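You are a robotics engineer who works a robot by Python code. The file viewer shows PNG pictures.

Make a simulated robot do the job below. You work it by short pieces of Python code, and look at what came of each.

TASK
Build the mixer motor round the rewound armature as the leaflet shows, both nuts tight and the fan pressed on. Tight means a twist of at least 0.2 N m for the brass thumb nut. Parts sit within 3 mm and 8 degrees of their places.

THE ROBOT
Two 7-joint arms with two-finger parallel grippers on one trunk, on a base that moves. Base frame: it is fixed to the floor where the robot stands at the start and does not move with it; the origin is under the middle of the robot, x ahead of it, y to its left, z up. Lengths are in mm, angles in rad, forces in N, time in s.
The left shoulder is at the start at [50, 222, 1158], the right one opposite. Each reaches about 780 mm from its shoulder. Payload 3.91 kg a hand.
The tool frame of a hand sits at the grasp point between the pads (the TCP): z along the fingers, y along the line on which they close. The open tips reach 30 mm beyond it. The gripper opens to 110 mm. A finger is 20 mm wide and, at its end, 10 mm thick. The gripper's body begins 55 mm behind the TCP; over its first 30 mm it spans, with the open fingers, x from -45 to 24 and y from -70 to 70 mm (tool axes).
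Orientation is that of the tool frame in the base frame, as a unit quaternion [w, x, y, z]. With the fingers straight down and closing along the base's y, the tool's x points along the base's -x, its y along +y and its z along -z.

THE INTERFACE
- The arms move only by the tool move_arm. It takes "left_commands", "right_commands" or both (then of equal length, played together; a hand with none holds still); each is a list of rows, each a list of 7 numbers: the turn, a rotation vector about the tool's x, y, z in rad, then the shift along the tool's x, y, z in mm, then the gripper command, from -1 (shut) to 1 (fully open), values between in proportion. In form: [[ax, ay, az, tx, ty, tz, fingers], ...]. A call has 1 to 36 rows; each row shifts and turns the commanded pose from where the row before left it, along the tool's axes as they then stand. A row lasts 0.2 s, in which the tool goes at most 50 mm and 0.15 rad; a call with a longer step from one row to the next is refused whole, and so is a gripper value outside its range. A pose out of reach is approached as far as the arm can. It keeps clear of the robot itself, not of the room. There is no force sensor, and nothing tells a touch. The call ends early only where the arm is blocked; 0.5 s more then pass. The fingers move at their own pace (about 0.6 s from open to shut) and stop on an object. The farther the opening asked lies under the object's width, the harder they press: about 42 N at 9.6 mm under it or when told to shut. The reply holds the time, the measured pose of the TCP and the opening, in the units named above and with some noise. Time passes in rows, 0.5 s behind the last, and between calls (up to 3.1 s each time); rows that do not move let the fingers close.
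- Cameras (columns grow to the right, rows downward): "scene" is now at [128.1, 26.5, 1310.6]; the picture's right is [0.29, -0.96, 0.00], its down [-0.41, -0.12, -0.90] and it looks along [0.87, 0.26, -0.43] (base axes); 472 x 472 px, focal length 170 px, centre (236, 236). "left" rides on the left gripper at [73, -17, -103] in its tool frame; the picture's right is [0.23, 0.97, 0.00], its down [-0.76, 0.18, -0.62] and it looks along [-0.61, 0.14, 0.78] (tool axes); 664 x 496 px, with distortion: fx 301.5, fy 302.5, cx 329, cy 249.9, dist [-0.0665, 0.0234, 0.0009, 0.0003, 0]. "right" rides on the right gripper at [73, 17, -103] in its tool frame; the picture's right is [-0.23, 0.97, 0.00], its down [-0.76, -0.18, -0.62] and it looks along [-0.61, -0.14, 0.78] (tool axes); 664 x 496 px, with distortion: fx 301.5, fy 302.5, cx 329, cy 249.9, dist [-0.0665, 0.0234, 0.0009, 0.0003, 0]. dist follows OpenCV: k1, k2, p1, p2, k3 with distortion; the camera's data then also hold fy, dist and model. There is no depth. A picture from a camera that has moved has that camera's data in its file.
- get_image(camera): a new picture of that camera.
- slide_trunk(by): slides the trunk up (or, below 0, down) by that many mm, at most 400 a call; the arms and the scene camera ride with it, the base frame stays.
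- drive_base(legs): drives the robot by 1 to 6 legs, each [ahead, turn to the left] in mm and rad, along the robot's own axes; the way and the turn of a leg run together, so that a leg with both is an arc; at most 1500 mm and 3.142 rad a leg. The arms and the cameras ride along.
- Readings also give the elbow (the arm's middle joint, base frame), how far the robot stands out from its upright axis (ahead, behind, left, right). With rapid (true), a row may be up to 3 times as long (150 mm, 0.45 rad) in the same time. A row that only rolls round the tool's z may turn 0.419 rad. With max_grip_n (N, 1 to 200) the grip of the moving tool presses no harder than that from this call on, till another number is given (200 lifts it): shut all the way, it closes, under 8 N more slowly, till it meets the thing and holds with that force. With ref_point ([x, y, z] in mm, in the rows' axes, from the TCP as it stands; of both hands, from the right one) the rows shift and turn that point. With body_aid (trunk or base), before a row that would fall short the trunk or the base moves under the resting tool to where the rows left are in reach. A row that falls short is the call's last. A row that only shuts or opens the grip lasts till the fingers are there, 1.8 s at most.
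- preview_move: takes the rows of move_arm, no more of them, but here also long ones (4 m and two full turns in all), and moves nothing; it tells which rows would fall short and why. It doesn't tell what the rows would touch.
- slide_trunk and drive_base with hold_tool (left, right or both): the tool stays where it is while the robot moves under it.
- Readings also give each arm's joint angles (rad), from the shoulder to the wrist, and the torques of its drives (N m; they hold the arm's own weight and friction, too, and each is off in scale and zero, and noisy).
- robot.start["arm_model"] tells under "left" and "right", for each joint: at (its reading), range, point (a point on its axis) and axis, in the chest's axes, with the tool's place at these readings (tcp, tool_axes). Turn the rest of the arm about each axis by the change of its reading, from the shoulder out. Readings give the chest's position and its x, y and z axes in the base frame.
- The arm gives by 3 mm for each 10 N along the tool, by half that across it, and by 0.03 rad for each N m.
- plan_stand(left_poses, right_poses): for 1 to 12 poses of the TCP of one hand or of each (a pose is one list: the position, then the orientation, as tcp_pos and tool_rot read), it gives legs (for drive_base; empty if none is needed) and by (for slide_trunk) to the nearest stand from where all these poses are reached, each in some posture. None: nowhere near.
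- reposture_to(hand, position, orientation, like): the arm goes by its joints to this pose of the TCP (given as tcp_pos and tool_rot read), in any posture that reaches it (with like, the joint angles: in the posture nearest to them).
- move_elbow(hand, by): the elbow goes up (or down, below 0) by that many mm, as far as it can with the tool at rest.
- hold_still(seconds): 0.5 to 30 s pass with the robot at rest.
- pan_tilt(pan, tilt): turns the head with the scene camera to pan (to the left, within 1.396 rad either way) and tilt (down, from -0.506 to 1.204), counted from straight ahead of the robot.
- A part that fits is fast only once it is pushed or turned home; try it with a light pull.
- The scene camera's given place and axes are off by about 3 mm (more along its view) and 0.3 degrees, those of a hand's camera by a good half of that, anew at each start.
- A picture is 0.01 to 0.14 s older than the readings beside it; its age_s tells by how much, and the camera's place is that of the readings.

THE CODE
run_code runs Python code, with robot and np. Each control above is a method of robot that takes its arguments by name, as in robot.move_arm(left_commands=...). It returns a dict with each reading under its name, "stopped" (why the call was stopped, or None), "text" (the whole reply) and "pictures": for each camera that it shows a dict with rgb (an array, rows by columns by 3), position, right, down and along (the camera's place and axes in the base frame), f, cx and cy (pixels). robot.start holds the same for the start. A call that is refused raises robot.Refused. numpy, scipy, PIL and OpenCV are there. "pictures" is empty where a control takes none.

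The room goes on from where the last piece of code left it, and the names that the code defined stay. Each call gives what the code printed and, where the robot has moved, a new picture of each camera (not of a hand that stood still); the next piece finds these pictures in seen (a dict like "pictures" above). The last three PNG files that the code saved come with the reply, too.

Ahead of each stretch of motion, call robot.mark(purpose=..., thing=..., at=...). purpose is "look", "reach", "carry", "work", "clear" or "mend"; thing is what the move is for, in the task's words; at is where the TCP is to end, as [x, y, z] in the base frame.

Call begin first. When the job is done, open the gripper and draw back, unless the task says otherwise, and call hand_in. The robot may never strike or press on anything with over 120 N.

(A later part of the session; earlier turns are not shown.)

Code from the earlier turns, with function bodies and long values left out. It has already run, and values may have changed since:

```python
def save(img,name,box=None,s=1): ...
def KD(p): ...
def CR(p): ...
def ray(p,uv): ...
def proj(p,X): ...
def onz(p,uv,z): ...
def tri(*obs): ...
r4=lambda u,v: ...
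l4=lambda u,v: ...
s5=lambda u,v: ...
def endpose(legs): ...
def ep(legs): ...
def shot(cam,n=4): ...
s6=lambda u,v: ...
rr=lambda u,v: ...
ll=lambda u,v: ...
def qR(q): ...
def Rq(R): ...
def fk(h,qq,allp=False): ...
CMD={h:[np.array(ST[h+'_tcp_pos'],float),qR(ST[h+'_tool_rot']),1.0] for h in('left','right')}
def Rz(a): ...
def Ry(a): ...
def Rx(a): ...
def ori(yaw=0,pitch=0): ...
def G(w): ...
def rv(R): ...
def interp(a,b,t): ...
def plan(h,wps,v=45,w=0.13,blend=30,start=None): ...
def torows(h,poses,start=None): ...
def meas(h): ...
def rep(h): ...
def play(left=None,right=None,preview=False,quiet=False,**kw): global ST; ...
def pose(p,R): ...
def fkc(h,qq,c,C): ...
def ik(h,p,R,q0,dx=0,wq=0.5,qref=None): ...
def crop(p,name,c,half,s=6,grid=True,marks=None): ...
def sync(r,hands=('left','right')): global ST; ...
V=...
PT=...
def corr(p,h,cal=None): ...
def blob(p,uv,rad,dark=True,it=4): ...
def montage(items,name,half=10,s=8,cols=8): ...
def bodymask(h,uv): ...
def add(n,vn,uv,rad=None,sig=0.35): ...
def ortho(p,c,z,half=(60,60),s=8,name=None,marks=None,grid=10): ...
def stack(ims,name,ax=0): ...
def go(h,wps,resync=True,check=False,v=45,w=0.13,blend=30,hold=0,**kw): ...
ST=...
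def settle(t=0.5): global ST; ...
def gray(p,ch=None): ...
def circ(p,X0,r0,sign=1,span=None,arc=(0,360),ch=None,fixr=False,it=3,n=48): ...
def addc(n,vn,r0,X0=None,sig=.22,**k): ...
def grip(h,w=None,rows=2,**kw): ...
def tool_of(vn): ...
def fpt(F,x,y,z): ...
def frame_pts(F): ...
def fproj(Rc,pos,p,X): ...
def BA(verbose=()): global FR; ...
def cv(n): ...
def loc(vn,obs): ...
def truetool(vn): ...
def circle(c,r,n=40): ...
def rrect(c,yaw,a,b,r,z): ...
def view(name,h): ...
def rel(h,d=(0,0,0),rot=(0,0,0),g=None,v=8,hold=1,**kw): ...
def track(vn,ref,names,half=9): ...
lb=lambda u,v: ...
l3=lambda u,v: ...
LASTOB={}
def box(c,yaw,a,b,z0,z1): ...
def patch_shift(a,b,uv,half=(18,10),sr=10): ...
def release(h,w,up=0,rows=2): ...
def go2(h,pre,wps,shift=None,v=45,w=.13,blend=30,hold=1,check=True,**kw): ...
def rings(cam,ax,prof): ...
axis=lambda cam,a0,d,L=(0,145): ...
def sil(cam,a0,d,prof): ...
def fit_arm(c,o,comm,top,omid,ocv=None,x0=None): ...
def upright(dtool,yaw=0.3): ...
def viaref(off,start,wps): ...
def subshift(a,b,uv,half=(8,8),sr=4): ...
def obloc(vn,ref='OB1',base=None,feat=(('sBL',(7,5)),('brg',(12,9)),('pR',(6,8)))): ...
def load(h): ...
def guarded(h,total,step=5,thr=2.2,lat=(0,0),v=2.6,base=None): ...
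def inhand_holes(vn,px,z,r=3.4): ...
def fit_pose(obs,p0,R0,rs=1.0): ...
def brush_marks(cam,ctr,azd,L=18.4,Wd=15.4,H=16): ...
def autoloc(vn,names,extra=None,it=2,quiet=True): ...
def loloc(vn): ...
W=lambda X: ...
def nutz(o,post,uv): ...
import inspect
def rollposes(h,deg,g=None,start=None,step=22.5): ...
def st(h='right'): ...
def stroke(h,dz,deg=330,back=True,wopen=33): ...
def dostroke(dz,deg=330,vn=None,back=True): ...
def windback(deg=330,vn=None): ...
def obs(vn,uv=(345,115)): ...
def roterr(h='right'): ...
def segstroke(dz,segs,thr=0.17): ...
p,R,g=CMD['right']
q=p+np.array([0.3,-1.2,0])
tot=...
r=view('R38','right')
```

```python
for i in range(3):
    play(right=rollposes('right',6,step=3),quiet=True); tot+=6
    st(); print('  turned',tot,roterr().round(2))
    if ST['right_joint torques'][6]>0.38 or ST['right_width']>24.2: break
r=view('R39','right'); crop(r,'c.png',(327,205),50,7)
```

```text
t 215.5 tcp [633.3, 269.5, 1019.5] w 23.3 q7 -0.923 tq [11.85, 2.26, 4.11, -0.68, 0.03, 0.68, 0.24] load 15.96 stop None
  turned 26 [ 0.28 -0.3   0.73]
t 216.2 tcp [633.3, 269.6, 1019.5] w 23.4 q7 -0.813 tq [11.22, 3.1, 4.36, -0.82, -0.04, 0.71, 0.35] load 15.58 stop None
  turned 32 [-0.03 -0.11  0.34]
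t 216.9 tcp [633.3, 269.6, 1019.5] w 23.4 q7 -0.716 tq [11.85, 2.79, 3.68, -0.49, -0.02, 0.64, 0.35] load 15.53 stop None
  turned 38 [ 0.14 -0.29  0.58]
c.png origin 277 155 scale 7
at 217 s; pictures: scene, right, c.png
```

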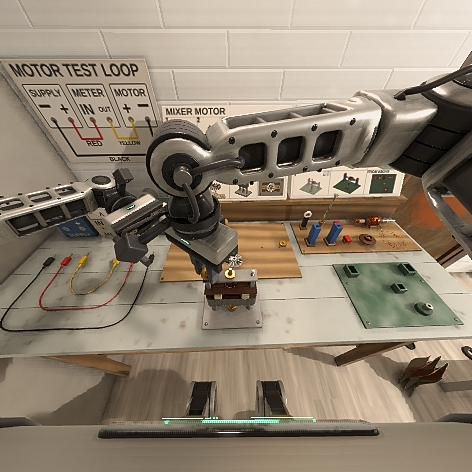

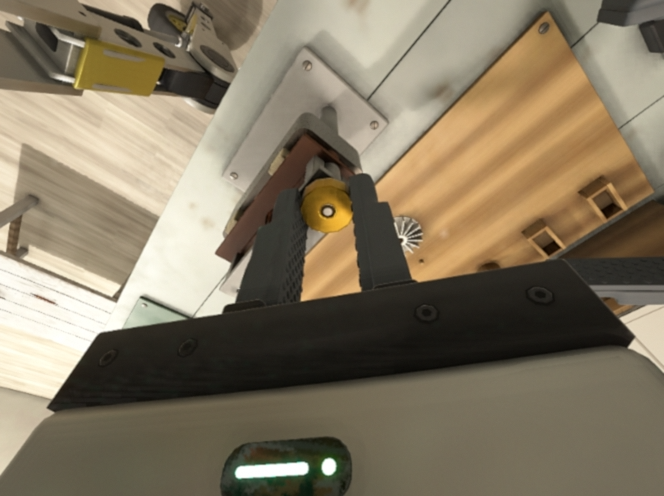

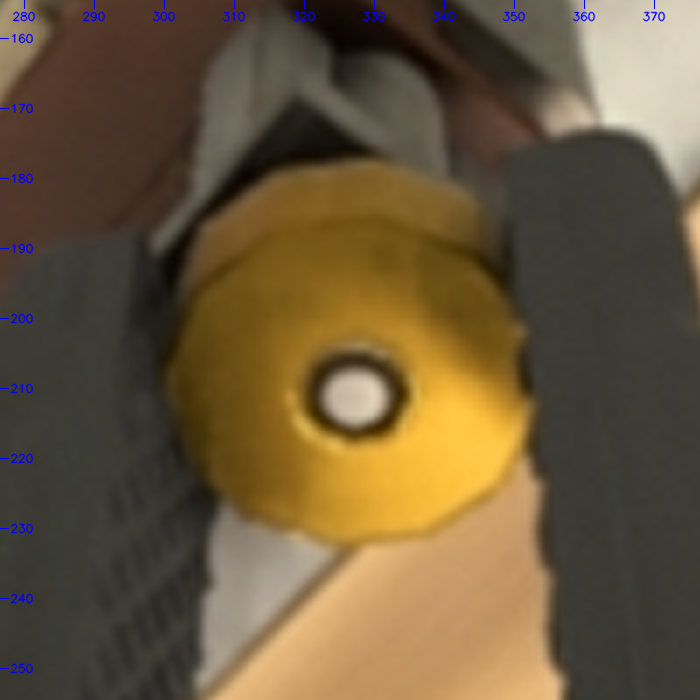

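```python
for i in range(3):
    play(right=rollposes('right',10,step=5),quiet=True); tot+=10
    st(); print('  turned',tot,roterr().round(2))
    if ST['right_joint torques'][6]>0.42 or ST['right_width']>24.0: break
r=view('R40','right'); crop(r,'c.png',(327,205),50,7)
```

```text
t 217.6 tcp [633.4, 269.6, 1019.5] w 23.4 q7 -0.545 tq [10.84, 2.61, 4.14, -0.72, 0.02, 0.7, 0.37] load 14.98 stop None
  turned 48 [-0.04 -0.36  0.6 ]
t 218.3 tcp [633.4, 269.7, 1019.5] w 23.4 q7 -0.37 tq [11.68, 2.48, 3.77, -0.38, -0.04, 0.55, 0.36] load 15.45 stop None
  turned 58 [-0.11 -0.2   0.6 ]
t 219.1 tcp [633.5, 269.8, 1019.4] w 23.4 q7 -0.195 tq [11.21, 2.25, 4.21, 0.21, 0.18, 0.6, 0.38] load 15.42 stop None
  turned 68 [0.   0.   0.36]
c.png origin 277 155 scale 7
at 219 s; pictures: scene, right, c.png
```

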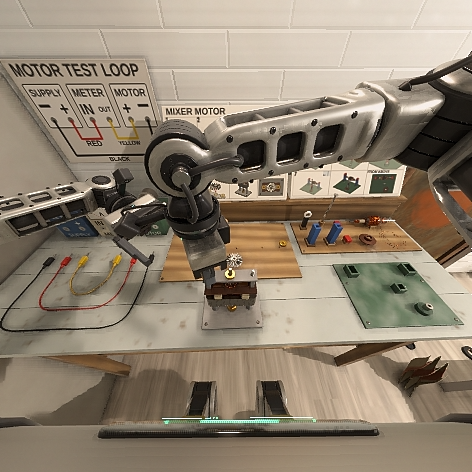

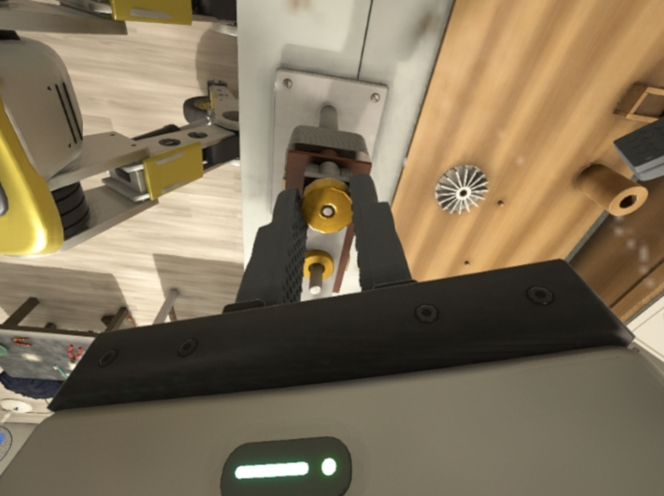

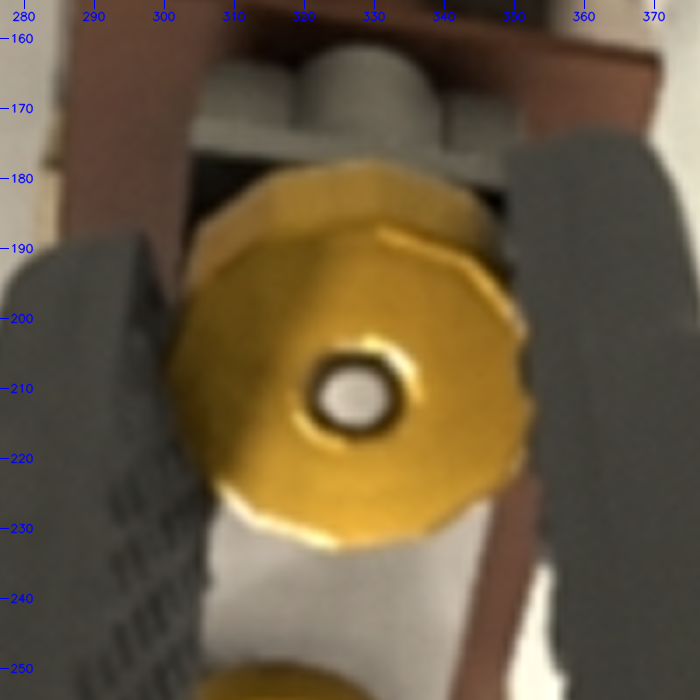

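```python
o=obs('LO27')
u=proj(o,np.array([PT['nut2']]))[0]; print(u)
crop(o,'a.png',u,30,10,marks=[u])
ortho(cv('R26'),PT['nut2'][:2],828,(45,45),8,'b.png',marks=[PT['nut2'][:2]])
r=cv('R40'); u=proj(r,np.array([PT['fan']]))[0]; print(u)
crop(r,'c.png',u,45,7,marks=[u])
```

```text
a.png origin 300 70 scale 8
65.26490942530495
Traceback (most recent call last):
  File "code113", line 4, in <module>
    crop(o,'a.png',u,30,10,marks=[u])
    ~~~~^^^^^^^^^^^^^^^^^^^^^^^^^^^^^
  File "code14", line 5, in crop
    x0,y0=int(round(c[0]-half[0])),int(round(c[1]-half[1]));w,h=int(2*half[0]),int(2*half[1])
                    ~^^^
IndexError: invalid index to scalar variable.
at 219 s; pictures: a.png
```

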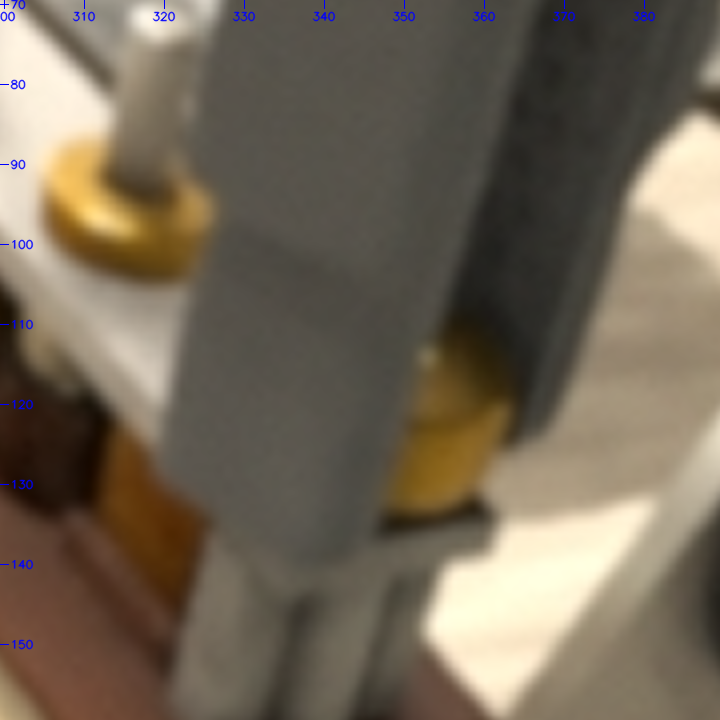

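```python
o=cv('LO27')
u=proj(o,np.array(PT['nut2'])); print(u)
crop(o,'a.png',u,30,10,marks=[u])
r=cv('R26'); u=proj(r,np.array(PT['nut2'])); print(u)
crop(r,'b.png',u,30,10,marks=[u])
r=cv('R40'); u=proj(r,np.array(PT['fan'])); print(u)
crop(r,'c.png',u,45,7,marks=[u])
```

```text
[ 65.26 154.07]
a.png origin 35 124 scale 10
[561.48 235.11]
b.png origin 531 205 scale 10
[463.7  195.13]
c.png origin 419 150 scale 7
at 219 s; pictures: a.png, b.png, c.png
```

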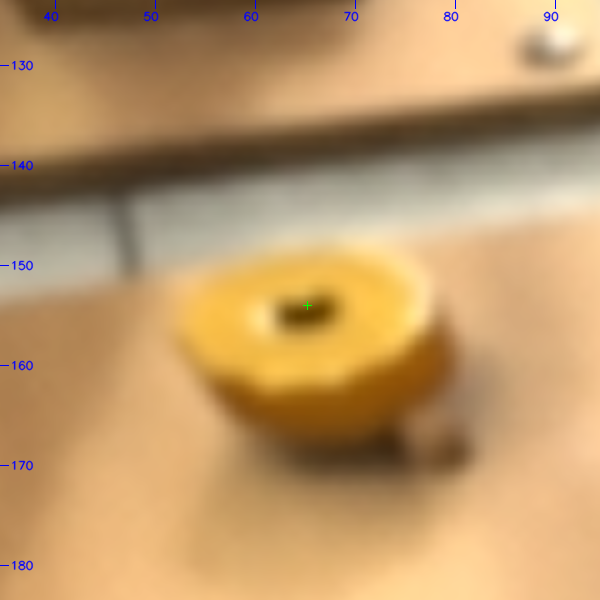

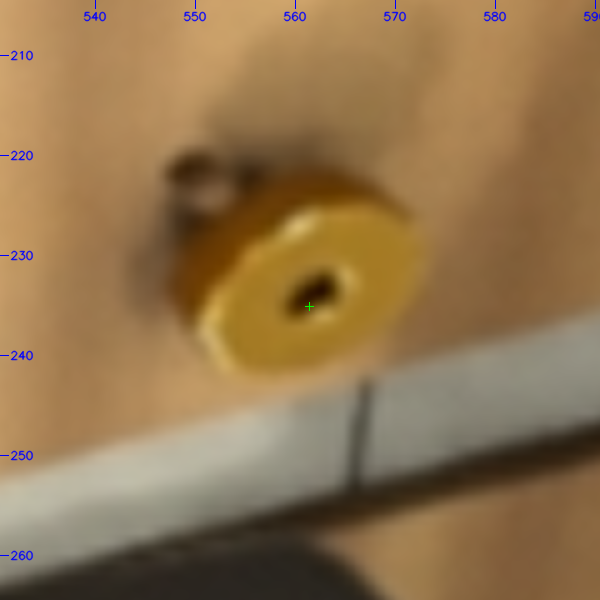

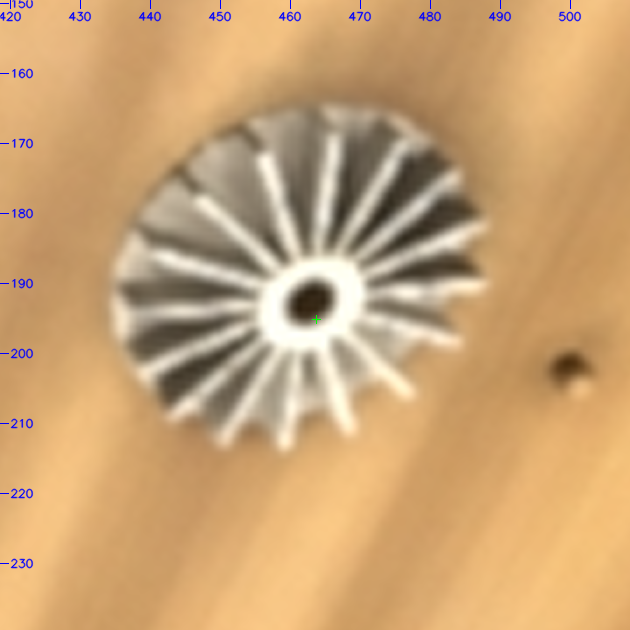

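```python
robot.mark(purpose='clear',thing='brass thumb nut on the left post',at=[634.5,268.0,1055])
p,R,g=CMD['right']
play(right=[[p.copy(),R.copy(),G(44)]],quiet=True); st()
robot.mark(purpose='reach',thing='second brass thumb nut',at=[847.8,42.3,890])
Rn=ori(-50)
go('right',[dict(p=[634.0,268.5,1060],R=R,g=G(44),v=25,b=20),dict(p=[735,165,1050],R=ori(-60),g=G(44),v=45,b=50),dict(p=[847.8,42.3,945],R=Rn,g=G(44),v=45,b=35),dict(p=[847.8,42.3,890],R=Rn,g=G(44),v=25)],check=True)
st()
r=view('R41','right'); u=proj(r,np.array(PT['nut2'])); print(u)
crop(r,'b.png',u,50,7,marks=[u])
o=obs('LO28')
```

```text
t 219.6 tcp [634.7, 267.4, 1020.9] w 44.5 q7 -0.185 tq [11.59, 0.92, 4.87, -0.48, 0.12, 0.08, 0.04] load 16.46 stop None
right tcp [847.7  42.8 888.1] err [-0.1  0.5 -1.9] rot err deg [0.15 0.06 0.2 ] w 44.5 q [ 1.54  0.55 -1.77  1.39 -1.55  1.35 -1.46] tq [14.25  0.    4.79  0.29  0.    0.05  0.04] elbow [642.4, -150.8, 1139.3]
t 222.5 tcp [847.7, 42.8, 888.1] w 44.5 q7 -1.457 tq [14.25, 0.0, 4.79, 0.29, 0.0, 0.05, 0.04] load 19.04 stop None
[327.28 185.51]
b.png origin 277 136 scale 7
a.png origin 300 70 scale 8
at 222 s; pictures: scene, right, b.png, a.png
```

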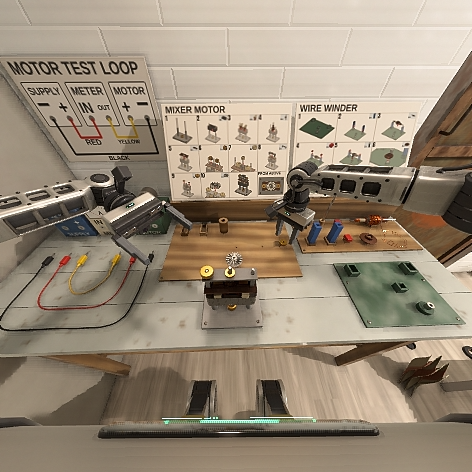

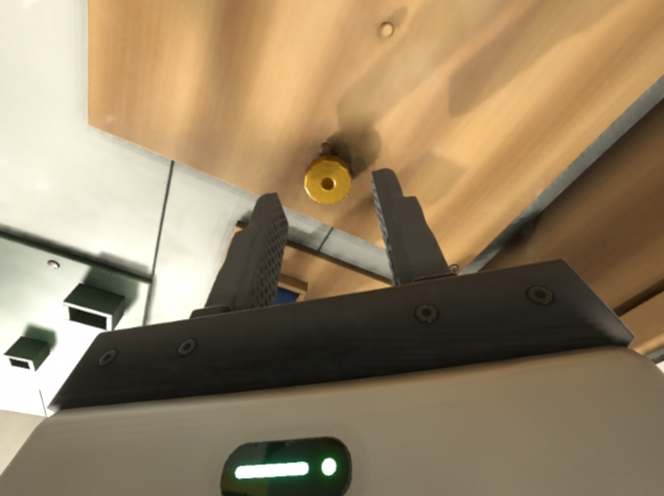

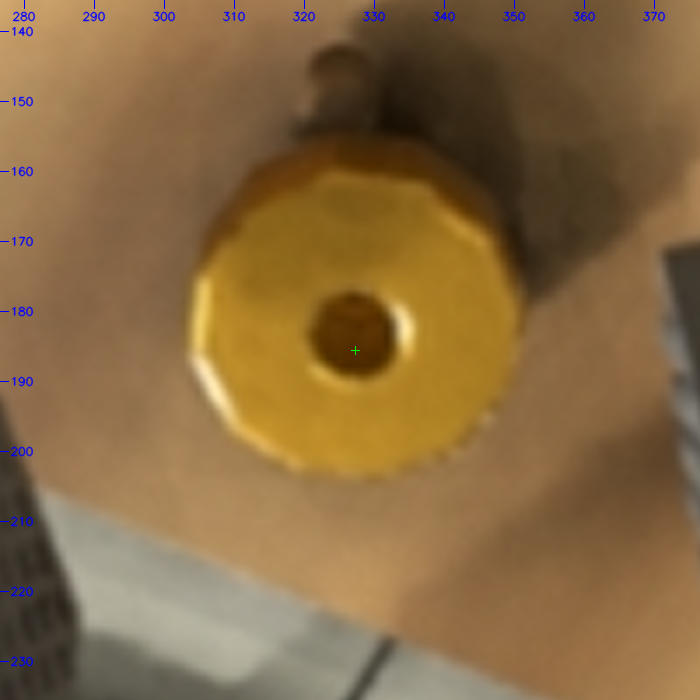

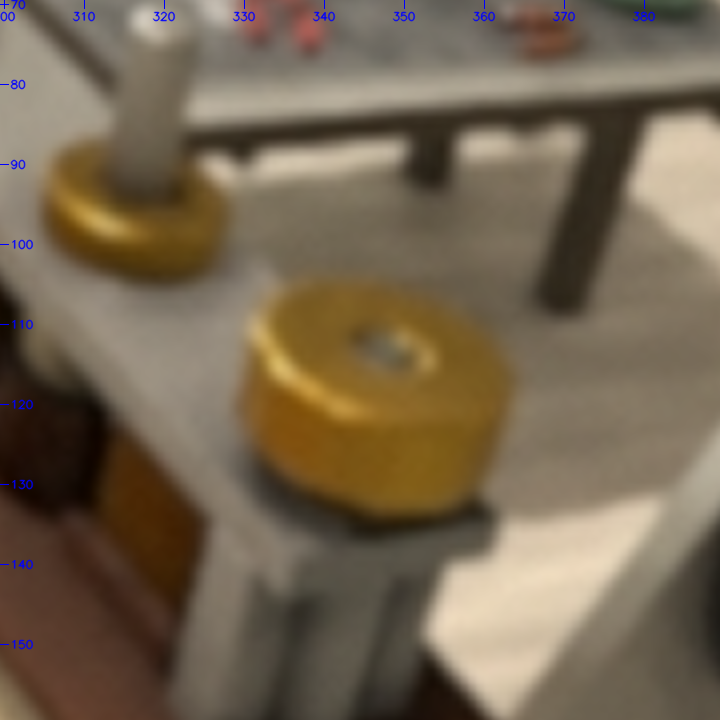

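```python
r=cv('R41'); pm,Rm=meas('right')[:2]
for z in (840,842.3,844.5):
    X=onz(r,(327.3,183.5),z)
    print(z,X.round(2),'tool',(Rm.T@(X-pm)).round(2))
    print('   ',circ(r,X,12.6,sign=-1,arc=(0,360)), circ(r,X,3.65,sign=1))
# reference: the seated nut / nut in hand
r2=cv('R36'); print([ (z,circ(r2,onz(r2,(324.5,210.5),z),12.6,sign=-1)) for z in (1001.6,)], V['R36'].keys())
```

```text
840 [847.84  42.2  840.  ] tool [-0.67 -0.33 48.1 ]
    (array([847.57,  42.4 , 840.  ]), np.float64(12.707378721067197), 0.6778654543327555) (array([847.77,  42.13, 840.  ]), np.float64(3.503146983729415), 0.11934619632254695)
842.3 [847.34  43.21 842.3 ] tool [ 0.43 -0.06 45.8 ]
    (array([847.07,  43.41, 842.3 ]), np.float64(12.51346682495774), 0.668935538660071) (array([847.28,  43.15, 842.3 ]), np.float64(3.44911702722037), 0.11758916700327943)
844.5 [846.86  44.18 844.5 ] tool [ 1.48  0.21 43.6 ]
    (array([846.6 ,  44.38, 844.5 ]), np.float64(12.328552605404306), 0.6610661818345317) (array([846.8 ,  44.11, 844.5 ]), np.float64(3.397515938458442), 0.11590589098572736)
Traceback (most recent call last):
  File "code116", line 8, in <module>
    r2=cv('R36'); print([ (z,circ(r2,onz(r2,(324.5,210.5),z),12.6,sign=-1)) for z in (1001.6,)], V['R36'].keys())
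                                                                                                 ^^^^^^^^^^^^^
AttributeError: 'tuple' object has no attribute 'keys'
at 222 s; pictures: none, as the robot has not moved
```

```python
for vn,uv,z in [('R36',(324.5,210.5),1001.6),('R34',(327.3,208.5),1002.2),('R32',(327.5,208.5),1003.2),('R30',(327.5,210),1004.2),('R28',(327.3,207.5),1005.1)]:
    r2=cv(vn); X=onz(r2,uv,z); tp=truetool(vn)
    c=circ(r2,X,12.6,sign=-1); c2=circ(r2,X,3.6,sign=1)
    print(vn,'tool',(tp[1].T@(X-tp[0])).round(2),'r',round(c[1],2),round(c[2],2),'bore',round(c2[1],2))
```

```text
R36 tool [ 0.24 -1.23 19.  ] r 11.76 1.62 bore 3.59
R34 tool [ 0.4   0.14 20.  ] r 18.5 2.46 bore 3.52
R32 tool [ 0.26  0.2  20.2 ] r 17.94 2.55 bore 3.53
R30 tool [ 0.    0.14 19.3 ] r 18.22 2.41 bore 3.45
R28 tool [ 0.69  0.21 20.4 ] r 17.75 2.46 bore 3.52
at 222 s; pictures: none, as the robot has not moved
```

```python
robot.mark(purpose='reach',thing='second brass thumb nut',at=[847.8,42.3,863.4])
p,R,g=CMD['right']
P=[[p+np.array([0,0,-d]),R.copy(),G(w)] for d,w in [(10,42),(19,40),(24.5,38),(26.6,38)]]
play(right=P,quiet=True); st()
r=view('R42','right'); crop(r,'b.png',(327,205),50,7,marks=[(327.3,208.5)])
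```

```text
t 223.9 tcp [847.5, 42.9, 862.6] w 38.2 q7 -1.464 tq [15.4, 0.74, 4.74, 1.09, 0.08, 0.16, 0.05] load 20.14 stop None
b.png origin 277 155 scale 7
at 224 s; pictures: scene, right, b.png
```

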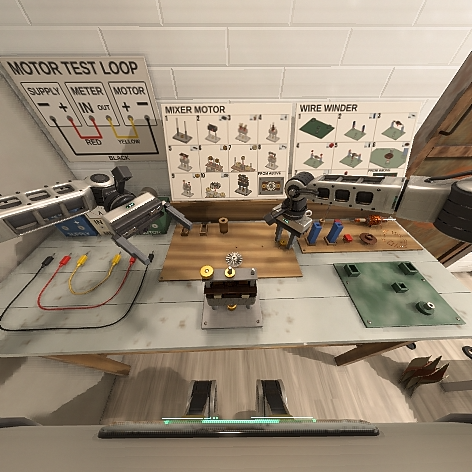

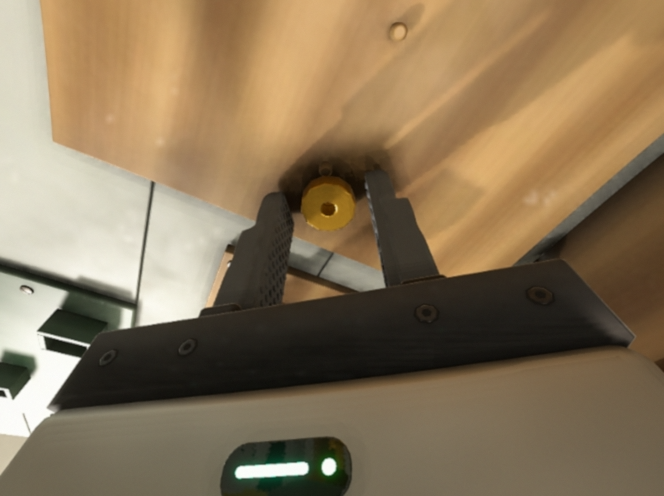

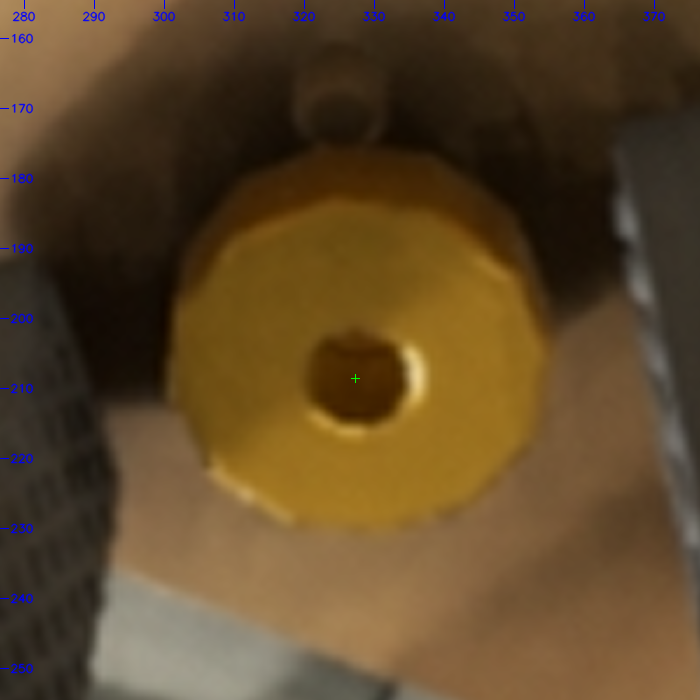

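```python
p,R,g=CMD['right']
play(right=[[p.copy(),R.copy(),-1.0]],quiet=True,max_grip_n=30); st()
r=view('R43','right'); crop(r,'a.png',(327,205),50,7,marks=[(327.3,208.5)])
pR=np.array(PT['pR'])
wps=[dict(p=[847.8,42.3,900],R=ori(-50),g=-1,v=25,b=20),dict(p=[790,85,1020],R=ori(-5),g=-1,v=45,b=60),dict(p=[690,150,1064],R=ori(45),g=-1,v=45,b=30),dict(p=[pR[0],pR[1],1060],R=ori(70),g=-1,v=30,b=12),dict(p=[pR[0],pR[1],1043],R=ori(70),g=-1,v=12)]
P=plan('right',wps); print(len(P))
res=robot.preview_move(right_commands=torows('right',P)); print(res['text'])
```

```text
t 224.7 tcp [847.5, 42.8, 862.6] w 24.4 q7 -1.464 tq [14.72, 0.14, 4.87, 0.81, 0.12, 0.12, 0.0] load 19.59 stop None
a.png origin 277 155 scale 7
20
every row is in reach
at 225 s; pictures: scene, right, a.png
```

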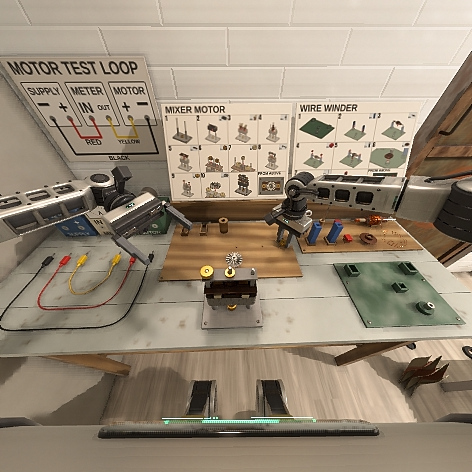

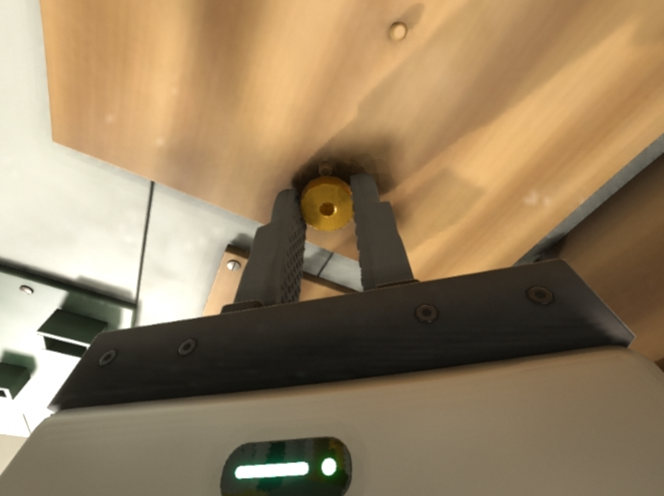

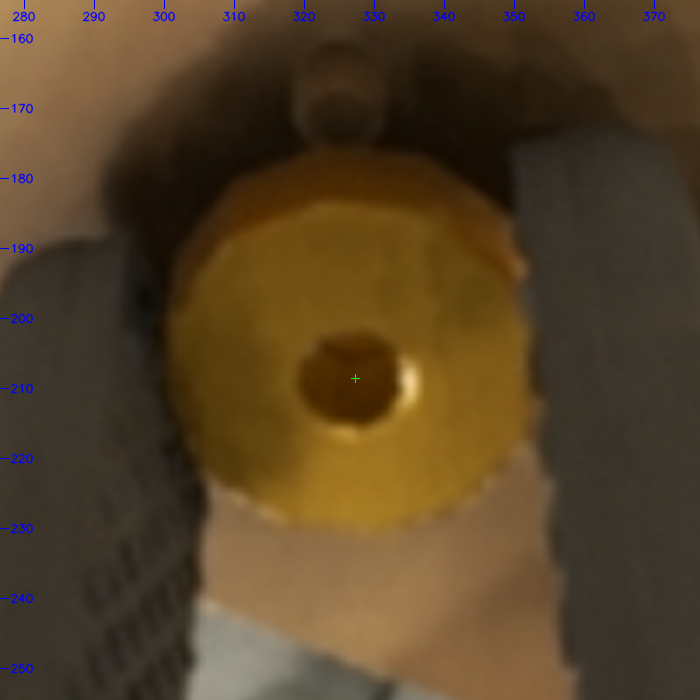

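```python
robot.mark(purpose='carry',thing='second brass thumb nut',at=[pR[0],pR[1],1027])
play(right=P); st()
r=view('R44','right'); crop(r,'b.png',(327,190),60,6,marks=[(327.3,208.5),proj(r,pR)])
o=obs('LO29',(295,55))
```

```text
right tcp [ 634.9  181.1 1042.9] err [-0.18  1.32 -0.1 ] rot err deg [0.   0.   0.21] w 24.8 q [ 1.77  0.4  -1.47  2.11 -1.31  1.63 -2.66] tq [10.91 -0.38  4.21 -0.29  0.07  0.12  0.02] elbow [652.4, -108.0, 1211.7]
t 229.2 tcp [634.9, 181.1, 1042.9] w 24.8 q7 -2.662 tq [10.91, -0.38, 4.21, -0.29, 0.07, 0.12, 0.02] load 15.12 stop None
b.png origin 267 130 scale 6
a.png origin 250 10 scale 8
at 229 s; pictures: scene, right, b.png, a.png
```

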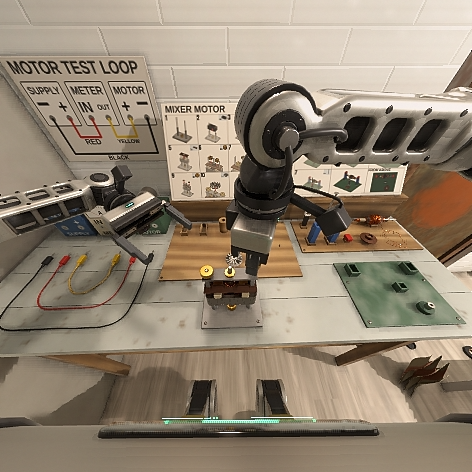

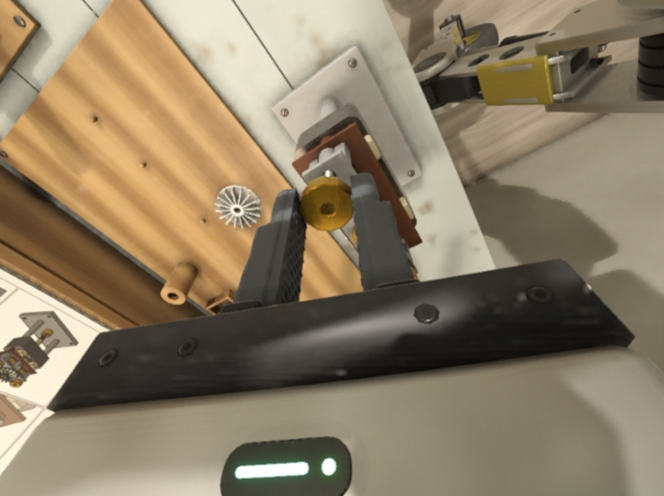

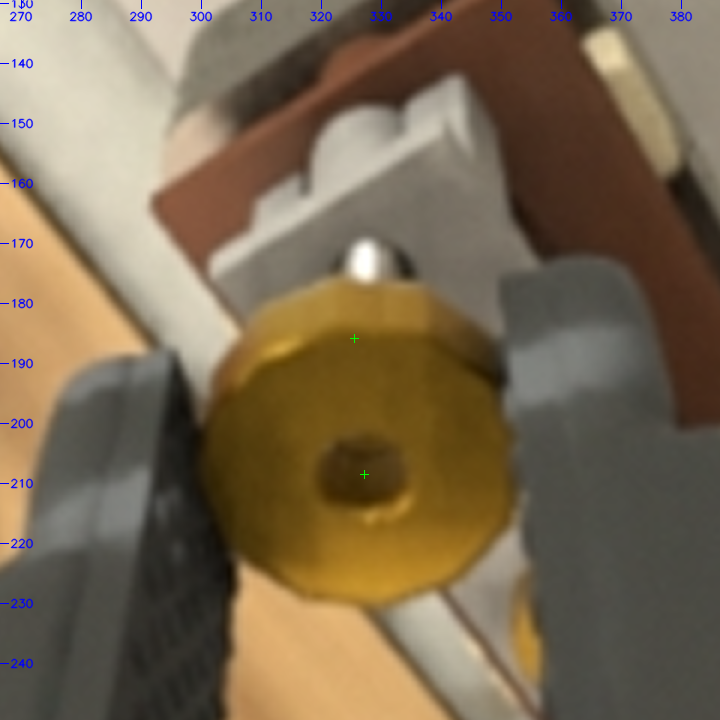

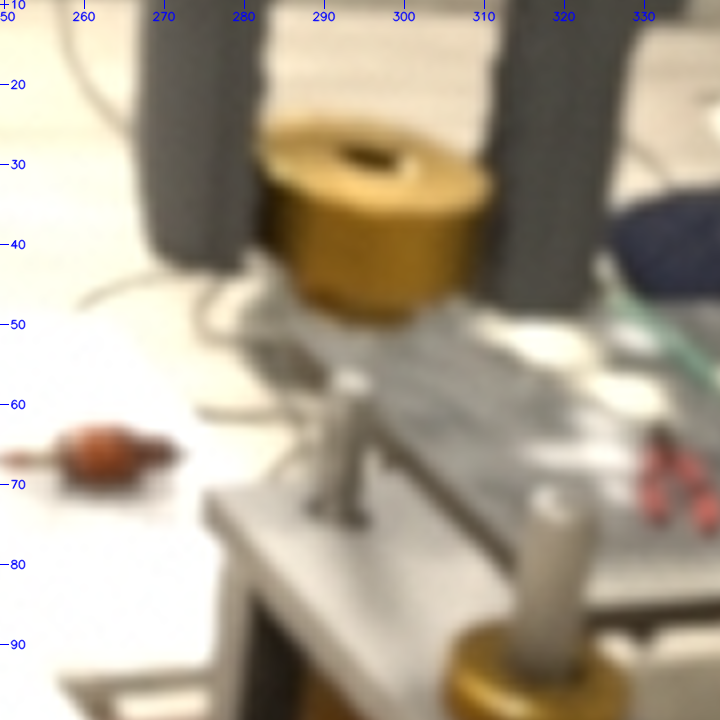

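```python
o=cv('LO29'); r=cv('R44')
print('post top in obs',proj(o,pR), 'post base',proj(o,np.r_[pR[:2],987.7]))
print(nutz(o,pR,(296.3,29.3)))
marks=[proj(r,np.array(PT[k])) for k in ['sFL','sBL','sBR','sFR','fan']]
print(np.round(marks,1))
crop(r,'b.png',(330,130),110,4,marks=marks+[proj(r,np.r_[pR[:2],987.7])])
crop(o,'a.png',(295,45),28,13,marks=[proj(o,np.r_[pR[:2],z]) for z in (987.7,1001.2,1009,1022.5)])
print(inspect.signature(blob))
```

```text
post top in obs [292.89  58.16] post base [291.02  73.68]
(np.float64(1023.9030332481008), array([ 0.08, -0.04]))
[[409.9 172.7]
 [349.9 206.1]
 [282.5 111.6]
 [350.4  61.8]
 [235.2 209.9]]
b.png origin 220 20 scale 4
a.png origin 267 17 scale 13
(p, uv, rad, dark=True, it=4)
at 229 s; pictures: b.png, a.png
```

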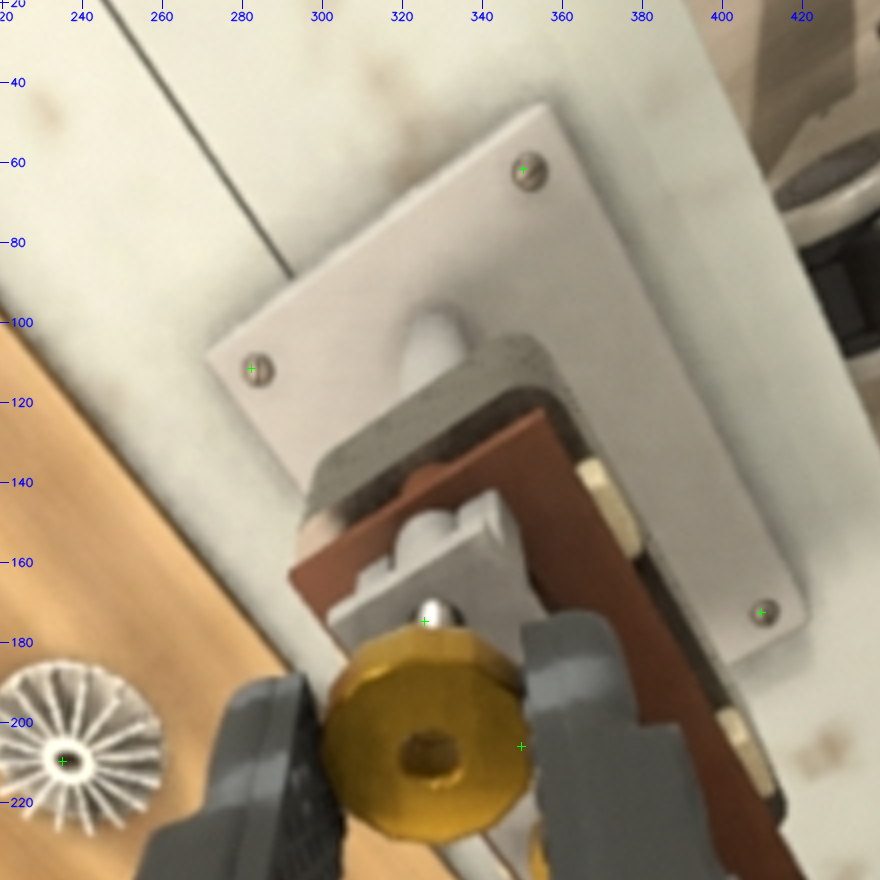

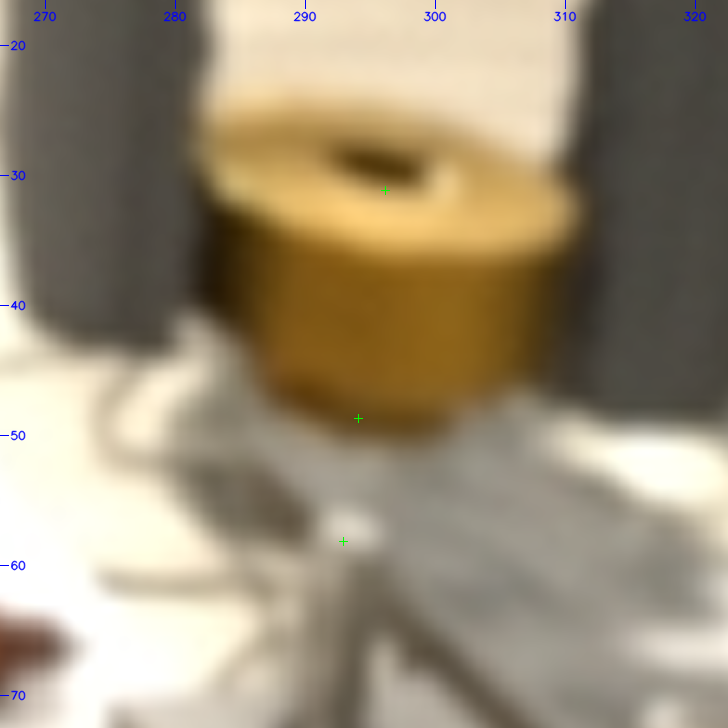

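```python
r=cv('R44')
ob={'sFL':(410.8,172.5),'sBR':(284.0,112.0),'sFR':(352.0,62.3),'fan':(236.6,209.6)}
PT['pRb']=np.r_[pR[:2],987.7]
r=loc('R44',ob); r=cv('R44')
print('post base pred',proj(r,PT['pRb']))
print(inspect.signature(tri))
try: print(tri([(r,(326.8,208.3)),(cv('LO29'),(296.3,29.5))]))
except Exception as e:
    print(e); print(tri([r,cv('LO29')],[(326.8,208.3),(296.3,29.5)]))
tp=truetool('R44'); print(tp[0], tp[0]+tp[1]@np.array([0,0,20.2]), tp[1][:,2])
crop(r,'b.png',(328,176),16,22,marks=[circle(r,PT['pRb'],3.0) if False else proj(r,PT['pRb'])]+[proj(r,PT['pRb']+3.0*np.array([np.cos(a),np.sin(a),0])) for a in np.linspace(0,6.28,12)])
```

```text
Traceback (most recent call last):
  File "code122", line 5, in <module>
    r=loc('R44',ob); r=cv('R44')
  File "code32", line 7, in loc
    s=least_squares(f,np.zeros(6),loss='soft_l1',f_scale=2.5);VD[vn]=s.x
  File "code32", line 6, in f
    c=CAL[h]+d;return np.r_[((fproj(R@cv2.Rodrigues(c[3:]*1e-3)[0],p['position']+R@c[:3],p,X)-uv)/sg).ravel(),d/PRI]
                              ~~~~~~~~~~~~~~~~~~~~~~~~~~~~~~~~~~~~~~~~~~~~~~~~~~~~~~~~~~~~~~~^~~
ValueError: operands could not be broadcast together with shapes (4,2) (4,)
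at 229 s; pictures: none, as the robot has not moved
```

```python
print(LASTOB if 'LASTOB' in globals() else None)
ob2={k:(np.array(v),0.5) for k,v in ob.items()}
r=loc('R44',ob2); r=cv('R44')
print('post base pred',proj(r,PT['pRb']))
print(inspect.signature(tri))
try: print(tri([(r,(326.8,208.3)),(cv('LO29'),(296.3,29.5))]))
except Exception as e:
    print(e); print(tri([r,cv('LO29')],[(326.8,208.3),(296.3,29.5)]))
tp=truetool('R44'); print(tp[0], tp[0]+tp[1]@np.array([0,0,20.2]), tp[1][:,2])
crop(r,'b.png',(328,176),16,22,marks=[proj(r,PT['pRb'])]+[proj(r,PT['pRb']+3.0*np.array([np.cos(a),np.sin(a),0])) for a in np.linspace(0,6.28,12)])
```

```text
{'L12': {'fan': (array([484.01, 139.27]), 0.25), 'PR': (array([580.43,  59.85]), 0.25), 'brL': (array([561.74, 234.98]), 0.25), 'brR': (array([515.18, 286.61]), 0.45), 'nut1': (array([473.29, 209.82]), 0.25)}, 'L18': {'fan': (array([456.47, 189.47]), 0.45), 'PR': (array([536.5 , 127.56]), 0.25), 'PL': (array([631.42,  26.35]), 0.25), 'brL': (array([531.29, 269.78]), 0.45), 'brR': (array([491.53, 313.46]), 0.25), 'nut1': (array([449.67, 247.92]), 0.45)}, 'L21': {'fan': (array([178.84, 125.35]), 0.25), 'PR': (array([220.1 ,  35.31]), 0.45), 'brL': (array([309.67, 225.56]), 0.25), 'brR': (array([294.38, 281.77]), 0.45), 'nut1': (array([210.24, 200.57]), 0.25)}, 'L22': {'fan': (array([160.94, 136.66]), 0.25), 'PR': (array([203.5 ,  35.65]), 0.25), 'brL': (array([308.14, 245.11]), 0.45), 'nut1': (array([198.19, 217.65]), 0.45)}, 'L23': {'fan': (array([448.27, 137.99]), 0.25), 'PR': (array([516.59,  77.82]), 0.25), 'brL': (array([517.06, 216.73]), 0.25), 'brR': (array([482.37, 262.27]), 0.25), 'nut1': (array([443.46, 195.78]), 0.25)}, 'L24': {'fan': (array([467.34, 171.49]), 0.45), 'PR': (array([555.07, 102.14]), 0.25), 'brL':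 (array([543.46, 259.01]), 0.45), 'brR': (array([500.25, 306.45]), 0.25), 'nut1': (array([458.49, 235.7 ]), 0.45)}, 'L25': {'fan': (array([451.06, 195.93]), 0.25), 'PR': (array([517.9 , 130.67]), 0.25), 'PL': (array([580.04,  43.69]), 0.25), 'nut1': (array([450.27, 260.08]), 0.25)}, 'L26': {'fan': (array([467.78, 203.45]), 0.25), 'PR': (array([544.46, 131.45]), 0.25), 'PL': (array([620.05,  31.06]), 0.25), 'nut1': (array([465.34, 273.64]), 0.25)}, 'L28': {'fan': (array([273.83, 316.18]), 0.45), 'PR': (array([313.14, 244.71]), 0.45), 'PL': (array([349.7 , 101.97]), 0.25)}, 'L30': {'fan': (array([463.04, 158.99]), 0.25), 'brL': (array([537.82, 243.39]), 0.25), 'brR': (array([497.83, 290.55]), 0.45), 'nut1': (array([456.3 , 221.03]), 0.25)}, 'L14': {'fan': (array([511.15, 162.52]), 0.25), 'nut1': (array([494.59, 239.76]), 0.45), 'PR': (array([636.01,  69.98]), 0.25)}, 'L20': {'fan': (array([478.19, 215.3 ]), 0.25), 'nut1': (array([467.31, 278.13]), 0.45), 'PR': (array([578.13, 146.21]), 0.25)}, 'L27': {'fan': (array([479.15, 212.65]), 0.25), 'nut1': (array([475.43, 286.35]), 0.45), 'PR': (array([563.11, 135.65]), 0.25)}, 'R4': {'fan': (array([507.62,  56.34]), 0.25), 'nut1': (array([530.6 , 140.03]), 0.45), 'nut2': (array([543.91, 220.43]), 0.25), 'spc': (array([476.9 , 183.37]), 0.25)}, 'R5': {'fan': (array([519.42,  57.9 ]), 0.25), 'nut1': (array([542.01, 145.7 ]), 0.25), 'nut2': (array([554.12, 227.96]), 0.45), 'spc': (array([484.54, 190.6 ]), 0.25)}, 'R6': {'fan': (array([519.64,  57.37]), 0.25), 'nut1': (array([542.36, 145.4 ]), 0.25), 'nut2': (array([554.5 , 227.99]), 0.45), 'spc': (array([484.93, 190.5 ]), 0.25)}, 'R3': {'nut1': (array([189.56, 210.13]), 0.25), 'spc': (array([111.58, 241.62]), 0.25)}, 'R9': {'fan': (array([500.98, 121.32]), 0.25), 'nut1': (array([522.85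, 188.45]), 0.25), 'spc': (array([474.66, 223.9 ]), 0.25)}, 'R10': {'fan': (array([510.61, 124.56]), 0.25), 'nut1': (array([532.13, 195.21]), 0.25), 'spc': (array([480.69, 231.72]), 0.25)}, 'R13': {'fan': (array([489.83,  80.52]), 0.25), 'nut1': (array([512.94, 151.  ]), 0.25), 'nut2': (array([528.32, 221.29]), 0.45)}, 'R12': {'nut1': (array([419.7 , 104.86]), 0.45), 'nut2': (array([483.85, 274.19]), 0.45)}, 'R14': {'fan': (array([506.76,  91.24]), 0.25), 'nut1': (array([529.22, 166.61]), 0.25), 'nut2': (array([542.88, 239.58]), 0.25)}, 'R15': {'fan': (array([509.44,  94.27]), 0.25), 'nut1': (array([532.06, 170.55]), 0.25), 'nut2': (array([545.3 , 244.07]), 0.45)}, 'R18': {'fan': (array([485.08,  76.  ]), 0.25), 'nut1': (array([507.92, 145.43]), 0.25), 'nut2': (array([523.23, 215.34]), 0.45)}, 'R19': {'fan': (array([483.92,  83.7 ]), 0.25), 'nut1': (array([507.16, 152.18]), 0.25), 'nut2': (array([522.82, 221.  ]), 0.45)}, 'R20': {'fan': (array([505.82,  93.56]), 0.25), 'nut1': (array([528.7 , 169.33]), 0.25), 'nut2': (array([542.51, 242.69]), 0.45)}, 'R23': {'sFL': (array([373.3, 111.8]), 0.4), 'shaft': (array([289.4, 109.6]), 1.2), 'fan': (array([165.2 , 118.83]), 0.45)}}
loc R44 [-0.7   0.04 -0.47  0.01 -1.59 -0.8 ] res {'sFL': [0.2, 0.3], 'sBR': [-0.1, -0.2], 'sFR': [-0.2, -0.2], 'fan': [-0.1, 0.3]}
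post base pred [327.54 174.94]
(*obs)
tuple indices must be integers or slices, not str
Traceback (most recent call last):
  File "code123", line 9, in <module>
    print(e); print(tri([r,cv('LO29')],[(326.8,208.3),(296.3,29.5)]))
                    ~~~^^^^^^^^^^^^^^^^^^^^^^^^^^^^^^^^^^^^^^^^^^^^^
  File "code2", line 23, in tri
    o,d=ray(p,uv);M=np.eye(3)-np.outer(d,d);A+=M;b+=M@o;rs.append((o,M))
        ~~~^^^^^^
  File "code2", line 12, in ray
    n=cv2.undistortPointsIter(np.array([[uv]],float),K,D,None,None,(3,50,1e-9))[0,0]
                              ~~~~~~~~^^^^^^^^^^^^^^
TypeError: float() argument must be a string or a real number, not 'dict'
at 229 s; pictures: none, as the robot has not moved
```

```python
print(tri((r,(326.8,208.3)),(cv('LO29'),(296.3,29.5))))
tp=truetool('R44'); print(tp[0], tp[0]+tp[1]@np.array([0,0,20.2]), tp[1][:,2])
crop(r,'b.png',(328,176),16,22,marks=[proj(r,PT['pRb'])]+[proj(r,PT['pRb']+3.0*np.array([np.cos(a),np.sin(a),0])) for a in np.linspace(0,6.28,12)])
```

```text
(array([ 635.17,  179.67, 1023.71]), array([0.09, 0.09]))
[ 635.52  180.38 1043.29] [ 635.52  180.37 1023.09] [-0. -0. -1.]
b.png origin 312 160 scale 22
at 229 s; pictures: b.png
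```

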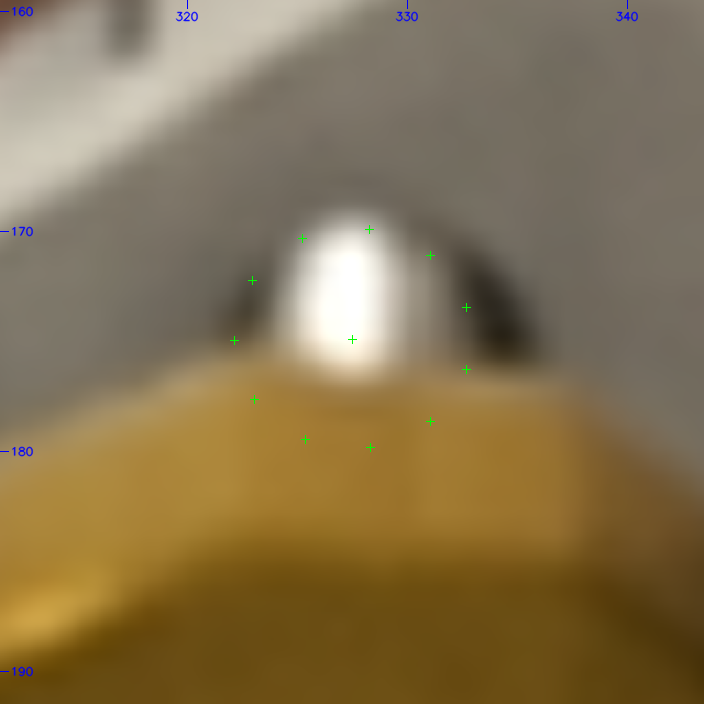

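```python
p,R,g=CMD['right']; l0=load('right')
P=[[p+np.array([0,0,-d]),R.copy(),-1.0] for d in (4,7.5,10,12.5)]
play(right=P,quiet=True); st()
o=obs('LO30',(295,55))
if load('right')>l0-2.0:
    P=[[p+np.array([0,0,-d]),R.copy(),-1.0] for d in (15,17.3,19.2)]
    play(right=P,quiet=True); st()
o=obs('LO31',(295,55))
r=view('R45','right'); crop(r,'b.png',(327,205),50,7,marks=[(327.3,208.5)])
```

```text
t 230.3 tcp [636.2, 179.6, 1030.0] w 24.8 q7 -2.656 tq [10.95, 0.55, 4.39, -0.33, 0.04, 0.09, -0.04] load 15.34 stop None
a.png origin 250 10 scale 8
t 231.1 tcp [634.5, 180.9, 1025.5] w 24.8 q7 -2.656 tq [9.61, 0.69, 2.89, -0.23, -0.57, 0.05, 0.03] load 12.50 stop None
a.png origin 250 10 scale 8
b.png origin 277 155 scale 7
at 231 s; pictures: scene, right, a.png, b.png
```

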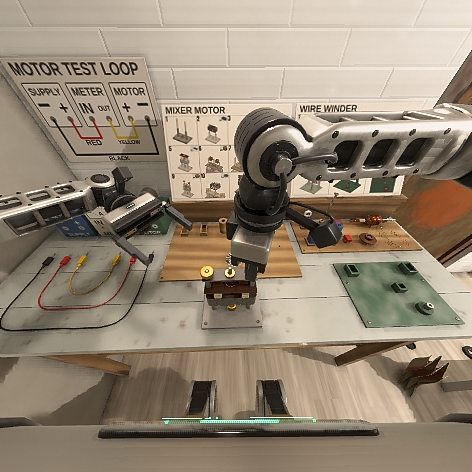

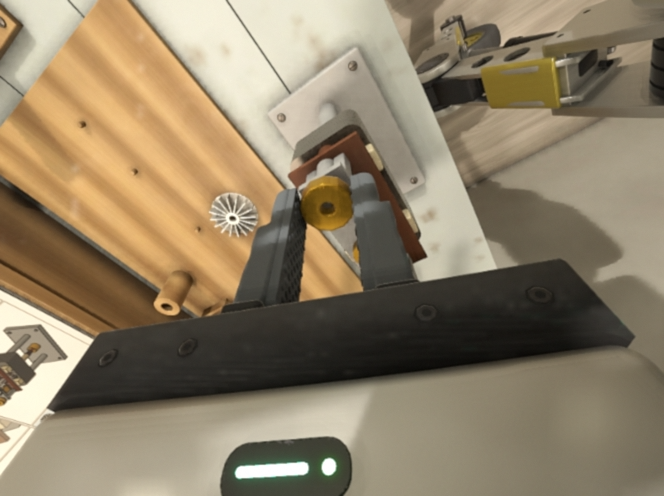

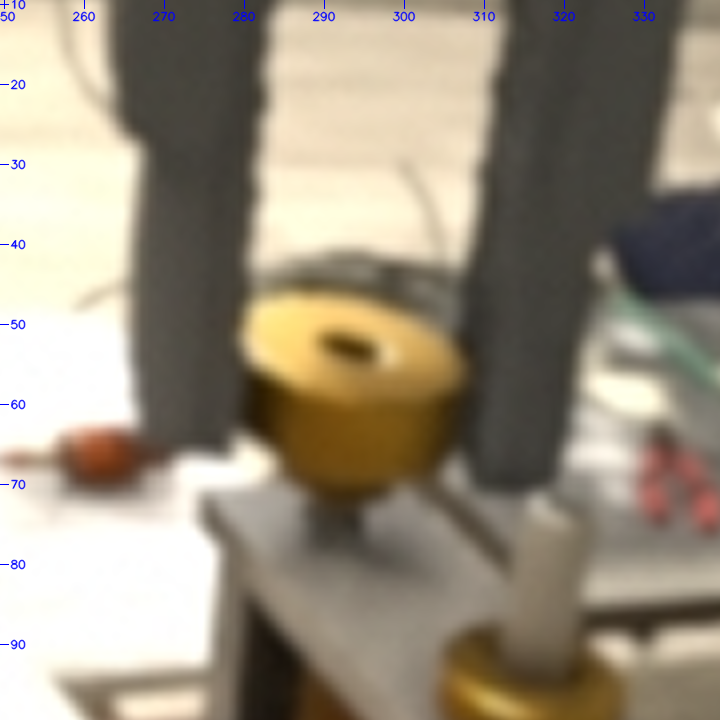

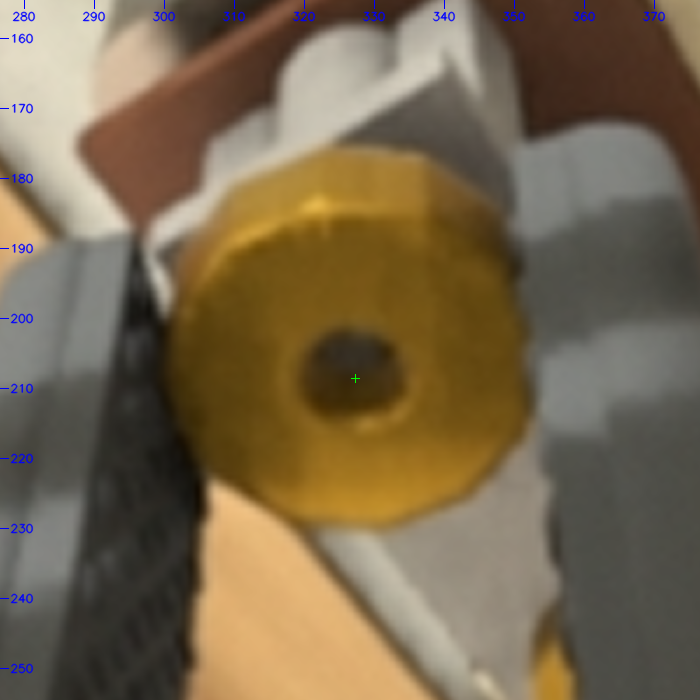

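```python
print(nutz(cv('LO31'),pR,(293.4,53.2)))
robot.mark(purpose='work',thing='second brass thumb nut on the right post',at=[pR[0],pR[1],1021])
P=rollposes('right',330,step=23.6)
P.append([P[-1][0].copy(),P[-1][1].copy(),G(34)])
P+=rollposes('right',-345,start=P[-1],step=23.6)
print(robot.preview_move(right_commands=torows('right',P))['text'])
play(right=P,quiet=True); st()
o=obs('LO32',(295,55))
r=view('R46','right'); crop(r,'b.png',(327,205),50,7,marks=[(327.3,208.5)])
```

```text
(np.float64(1005.5030332481007), array([-0.22, -0.05]))
every row is in reach
t 237.7 tcp [636.7, 178.9, 1024.9] w 34.1 q7 -2.916 tq [11.17, 0.24, 4.28, 0.4, 0.01, 0.18, -0.03] load 15.45 stop None
a.png origin 250 10 scale 8
b.png origin 277 155 scale 7
at 238 s; pictures: scene, right, a.png, b.png
```

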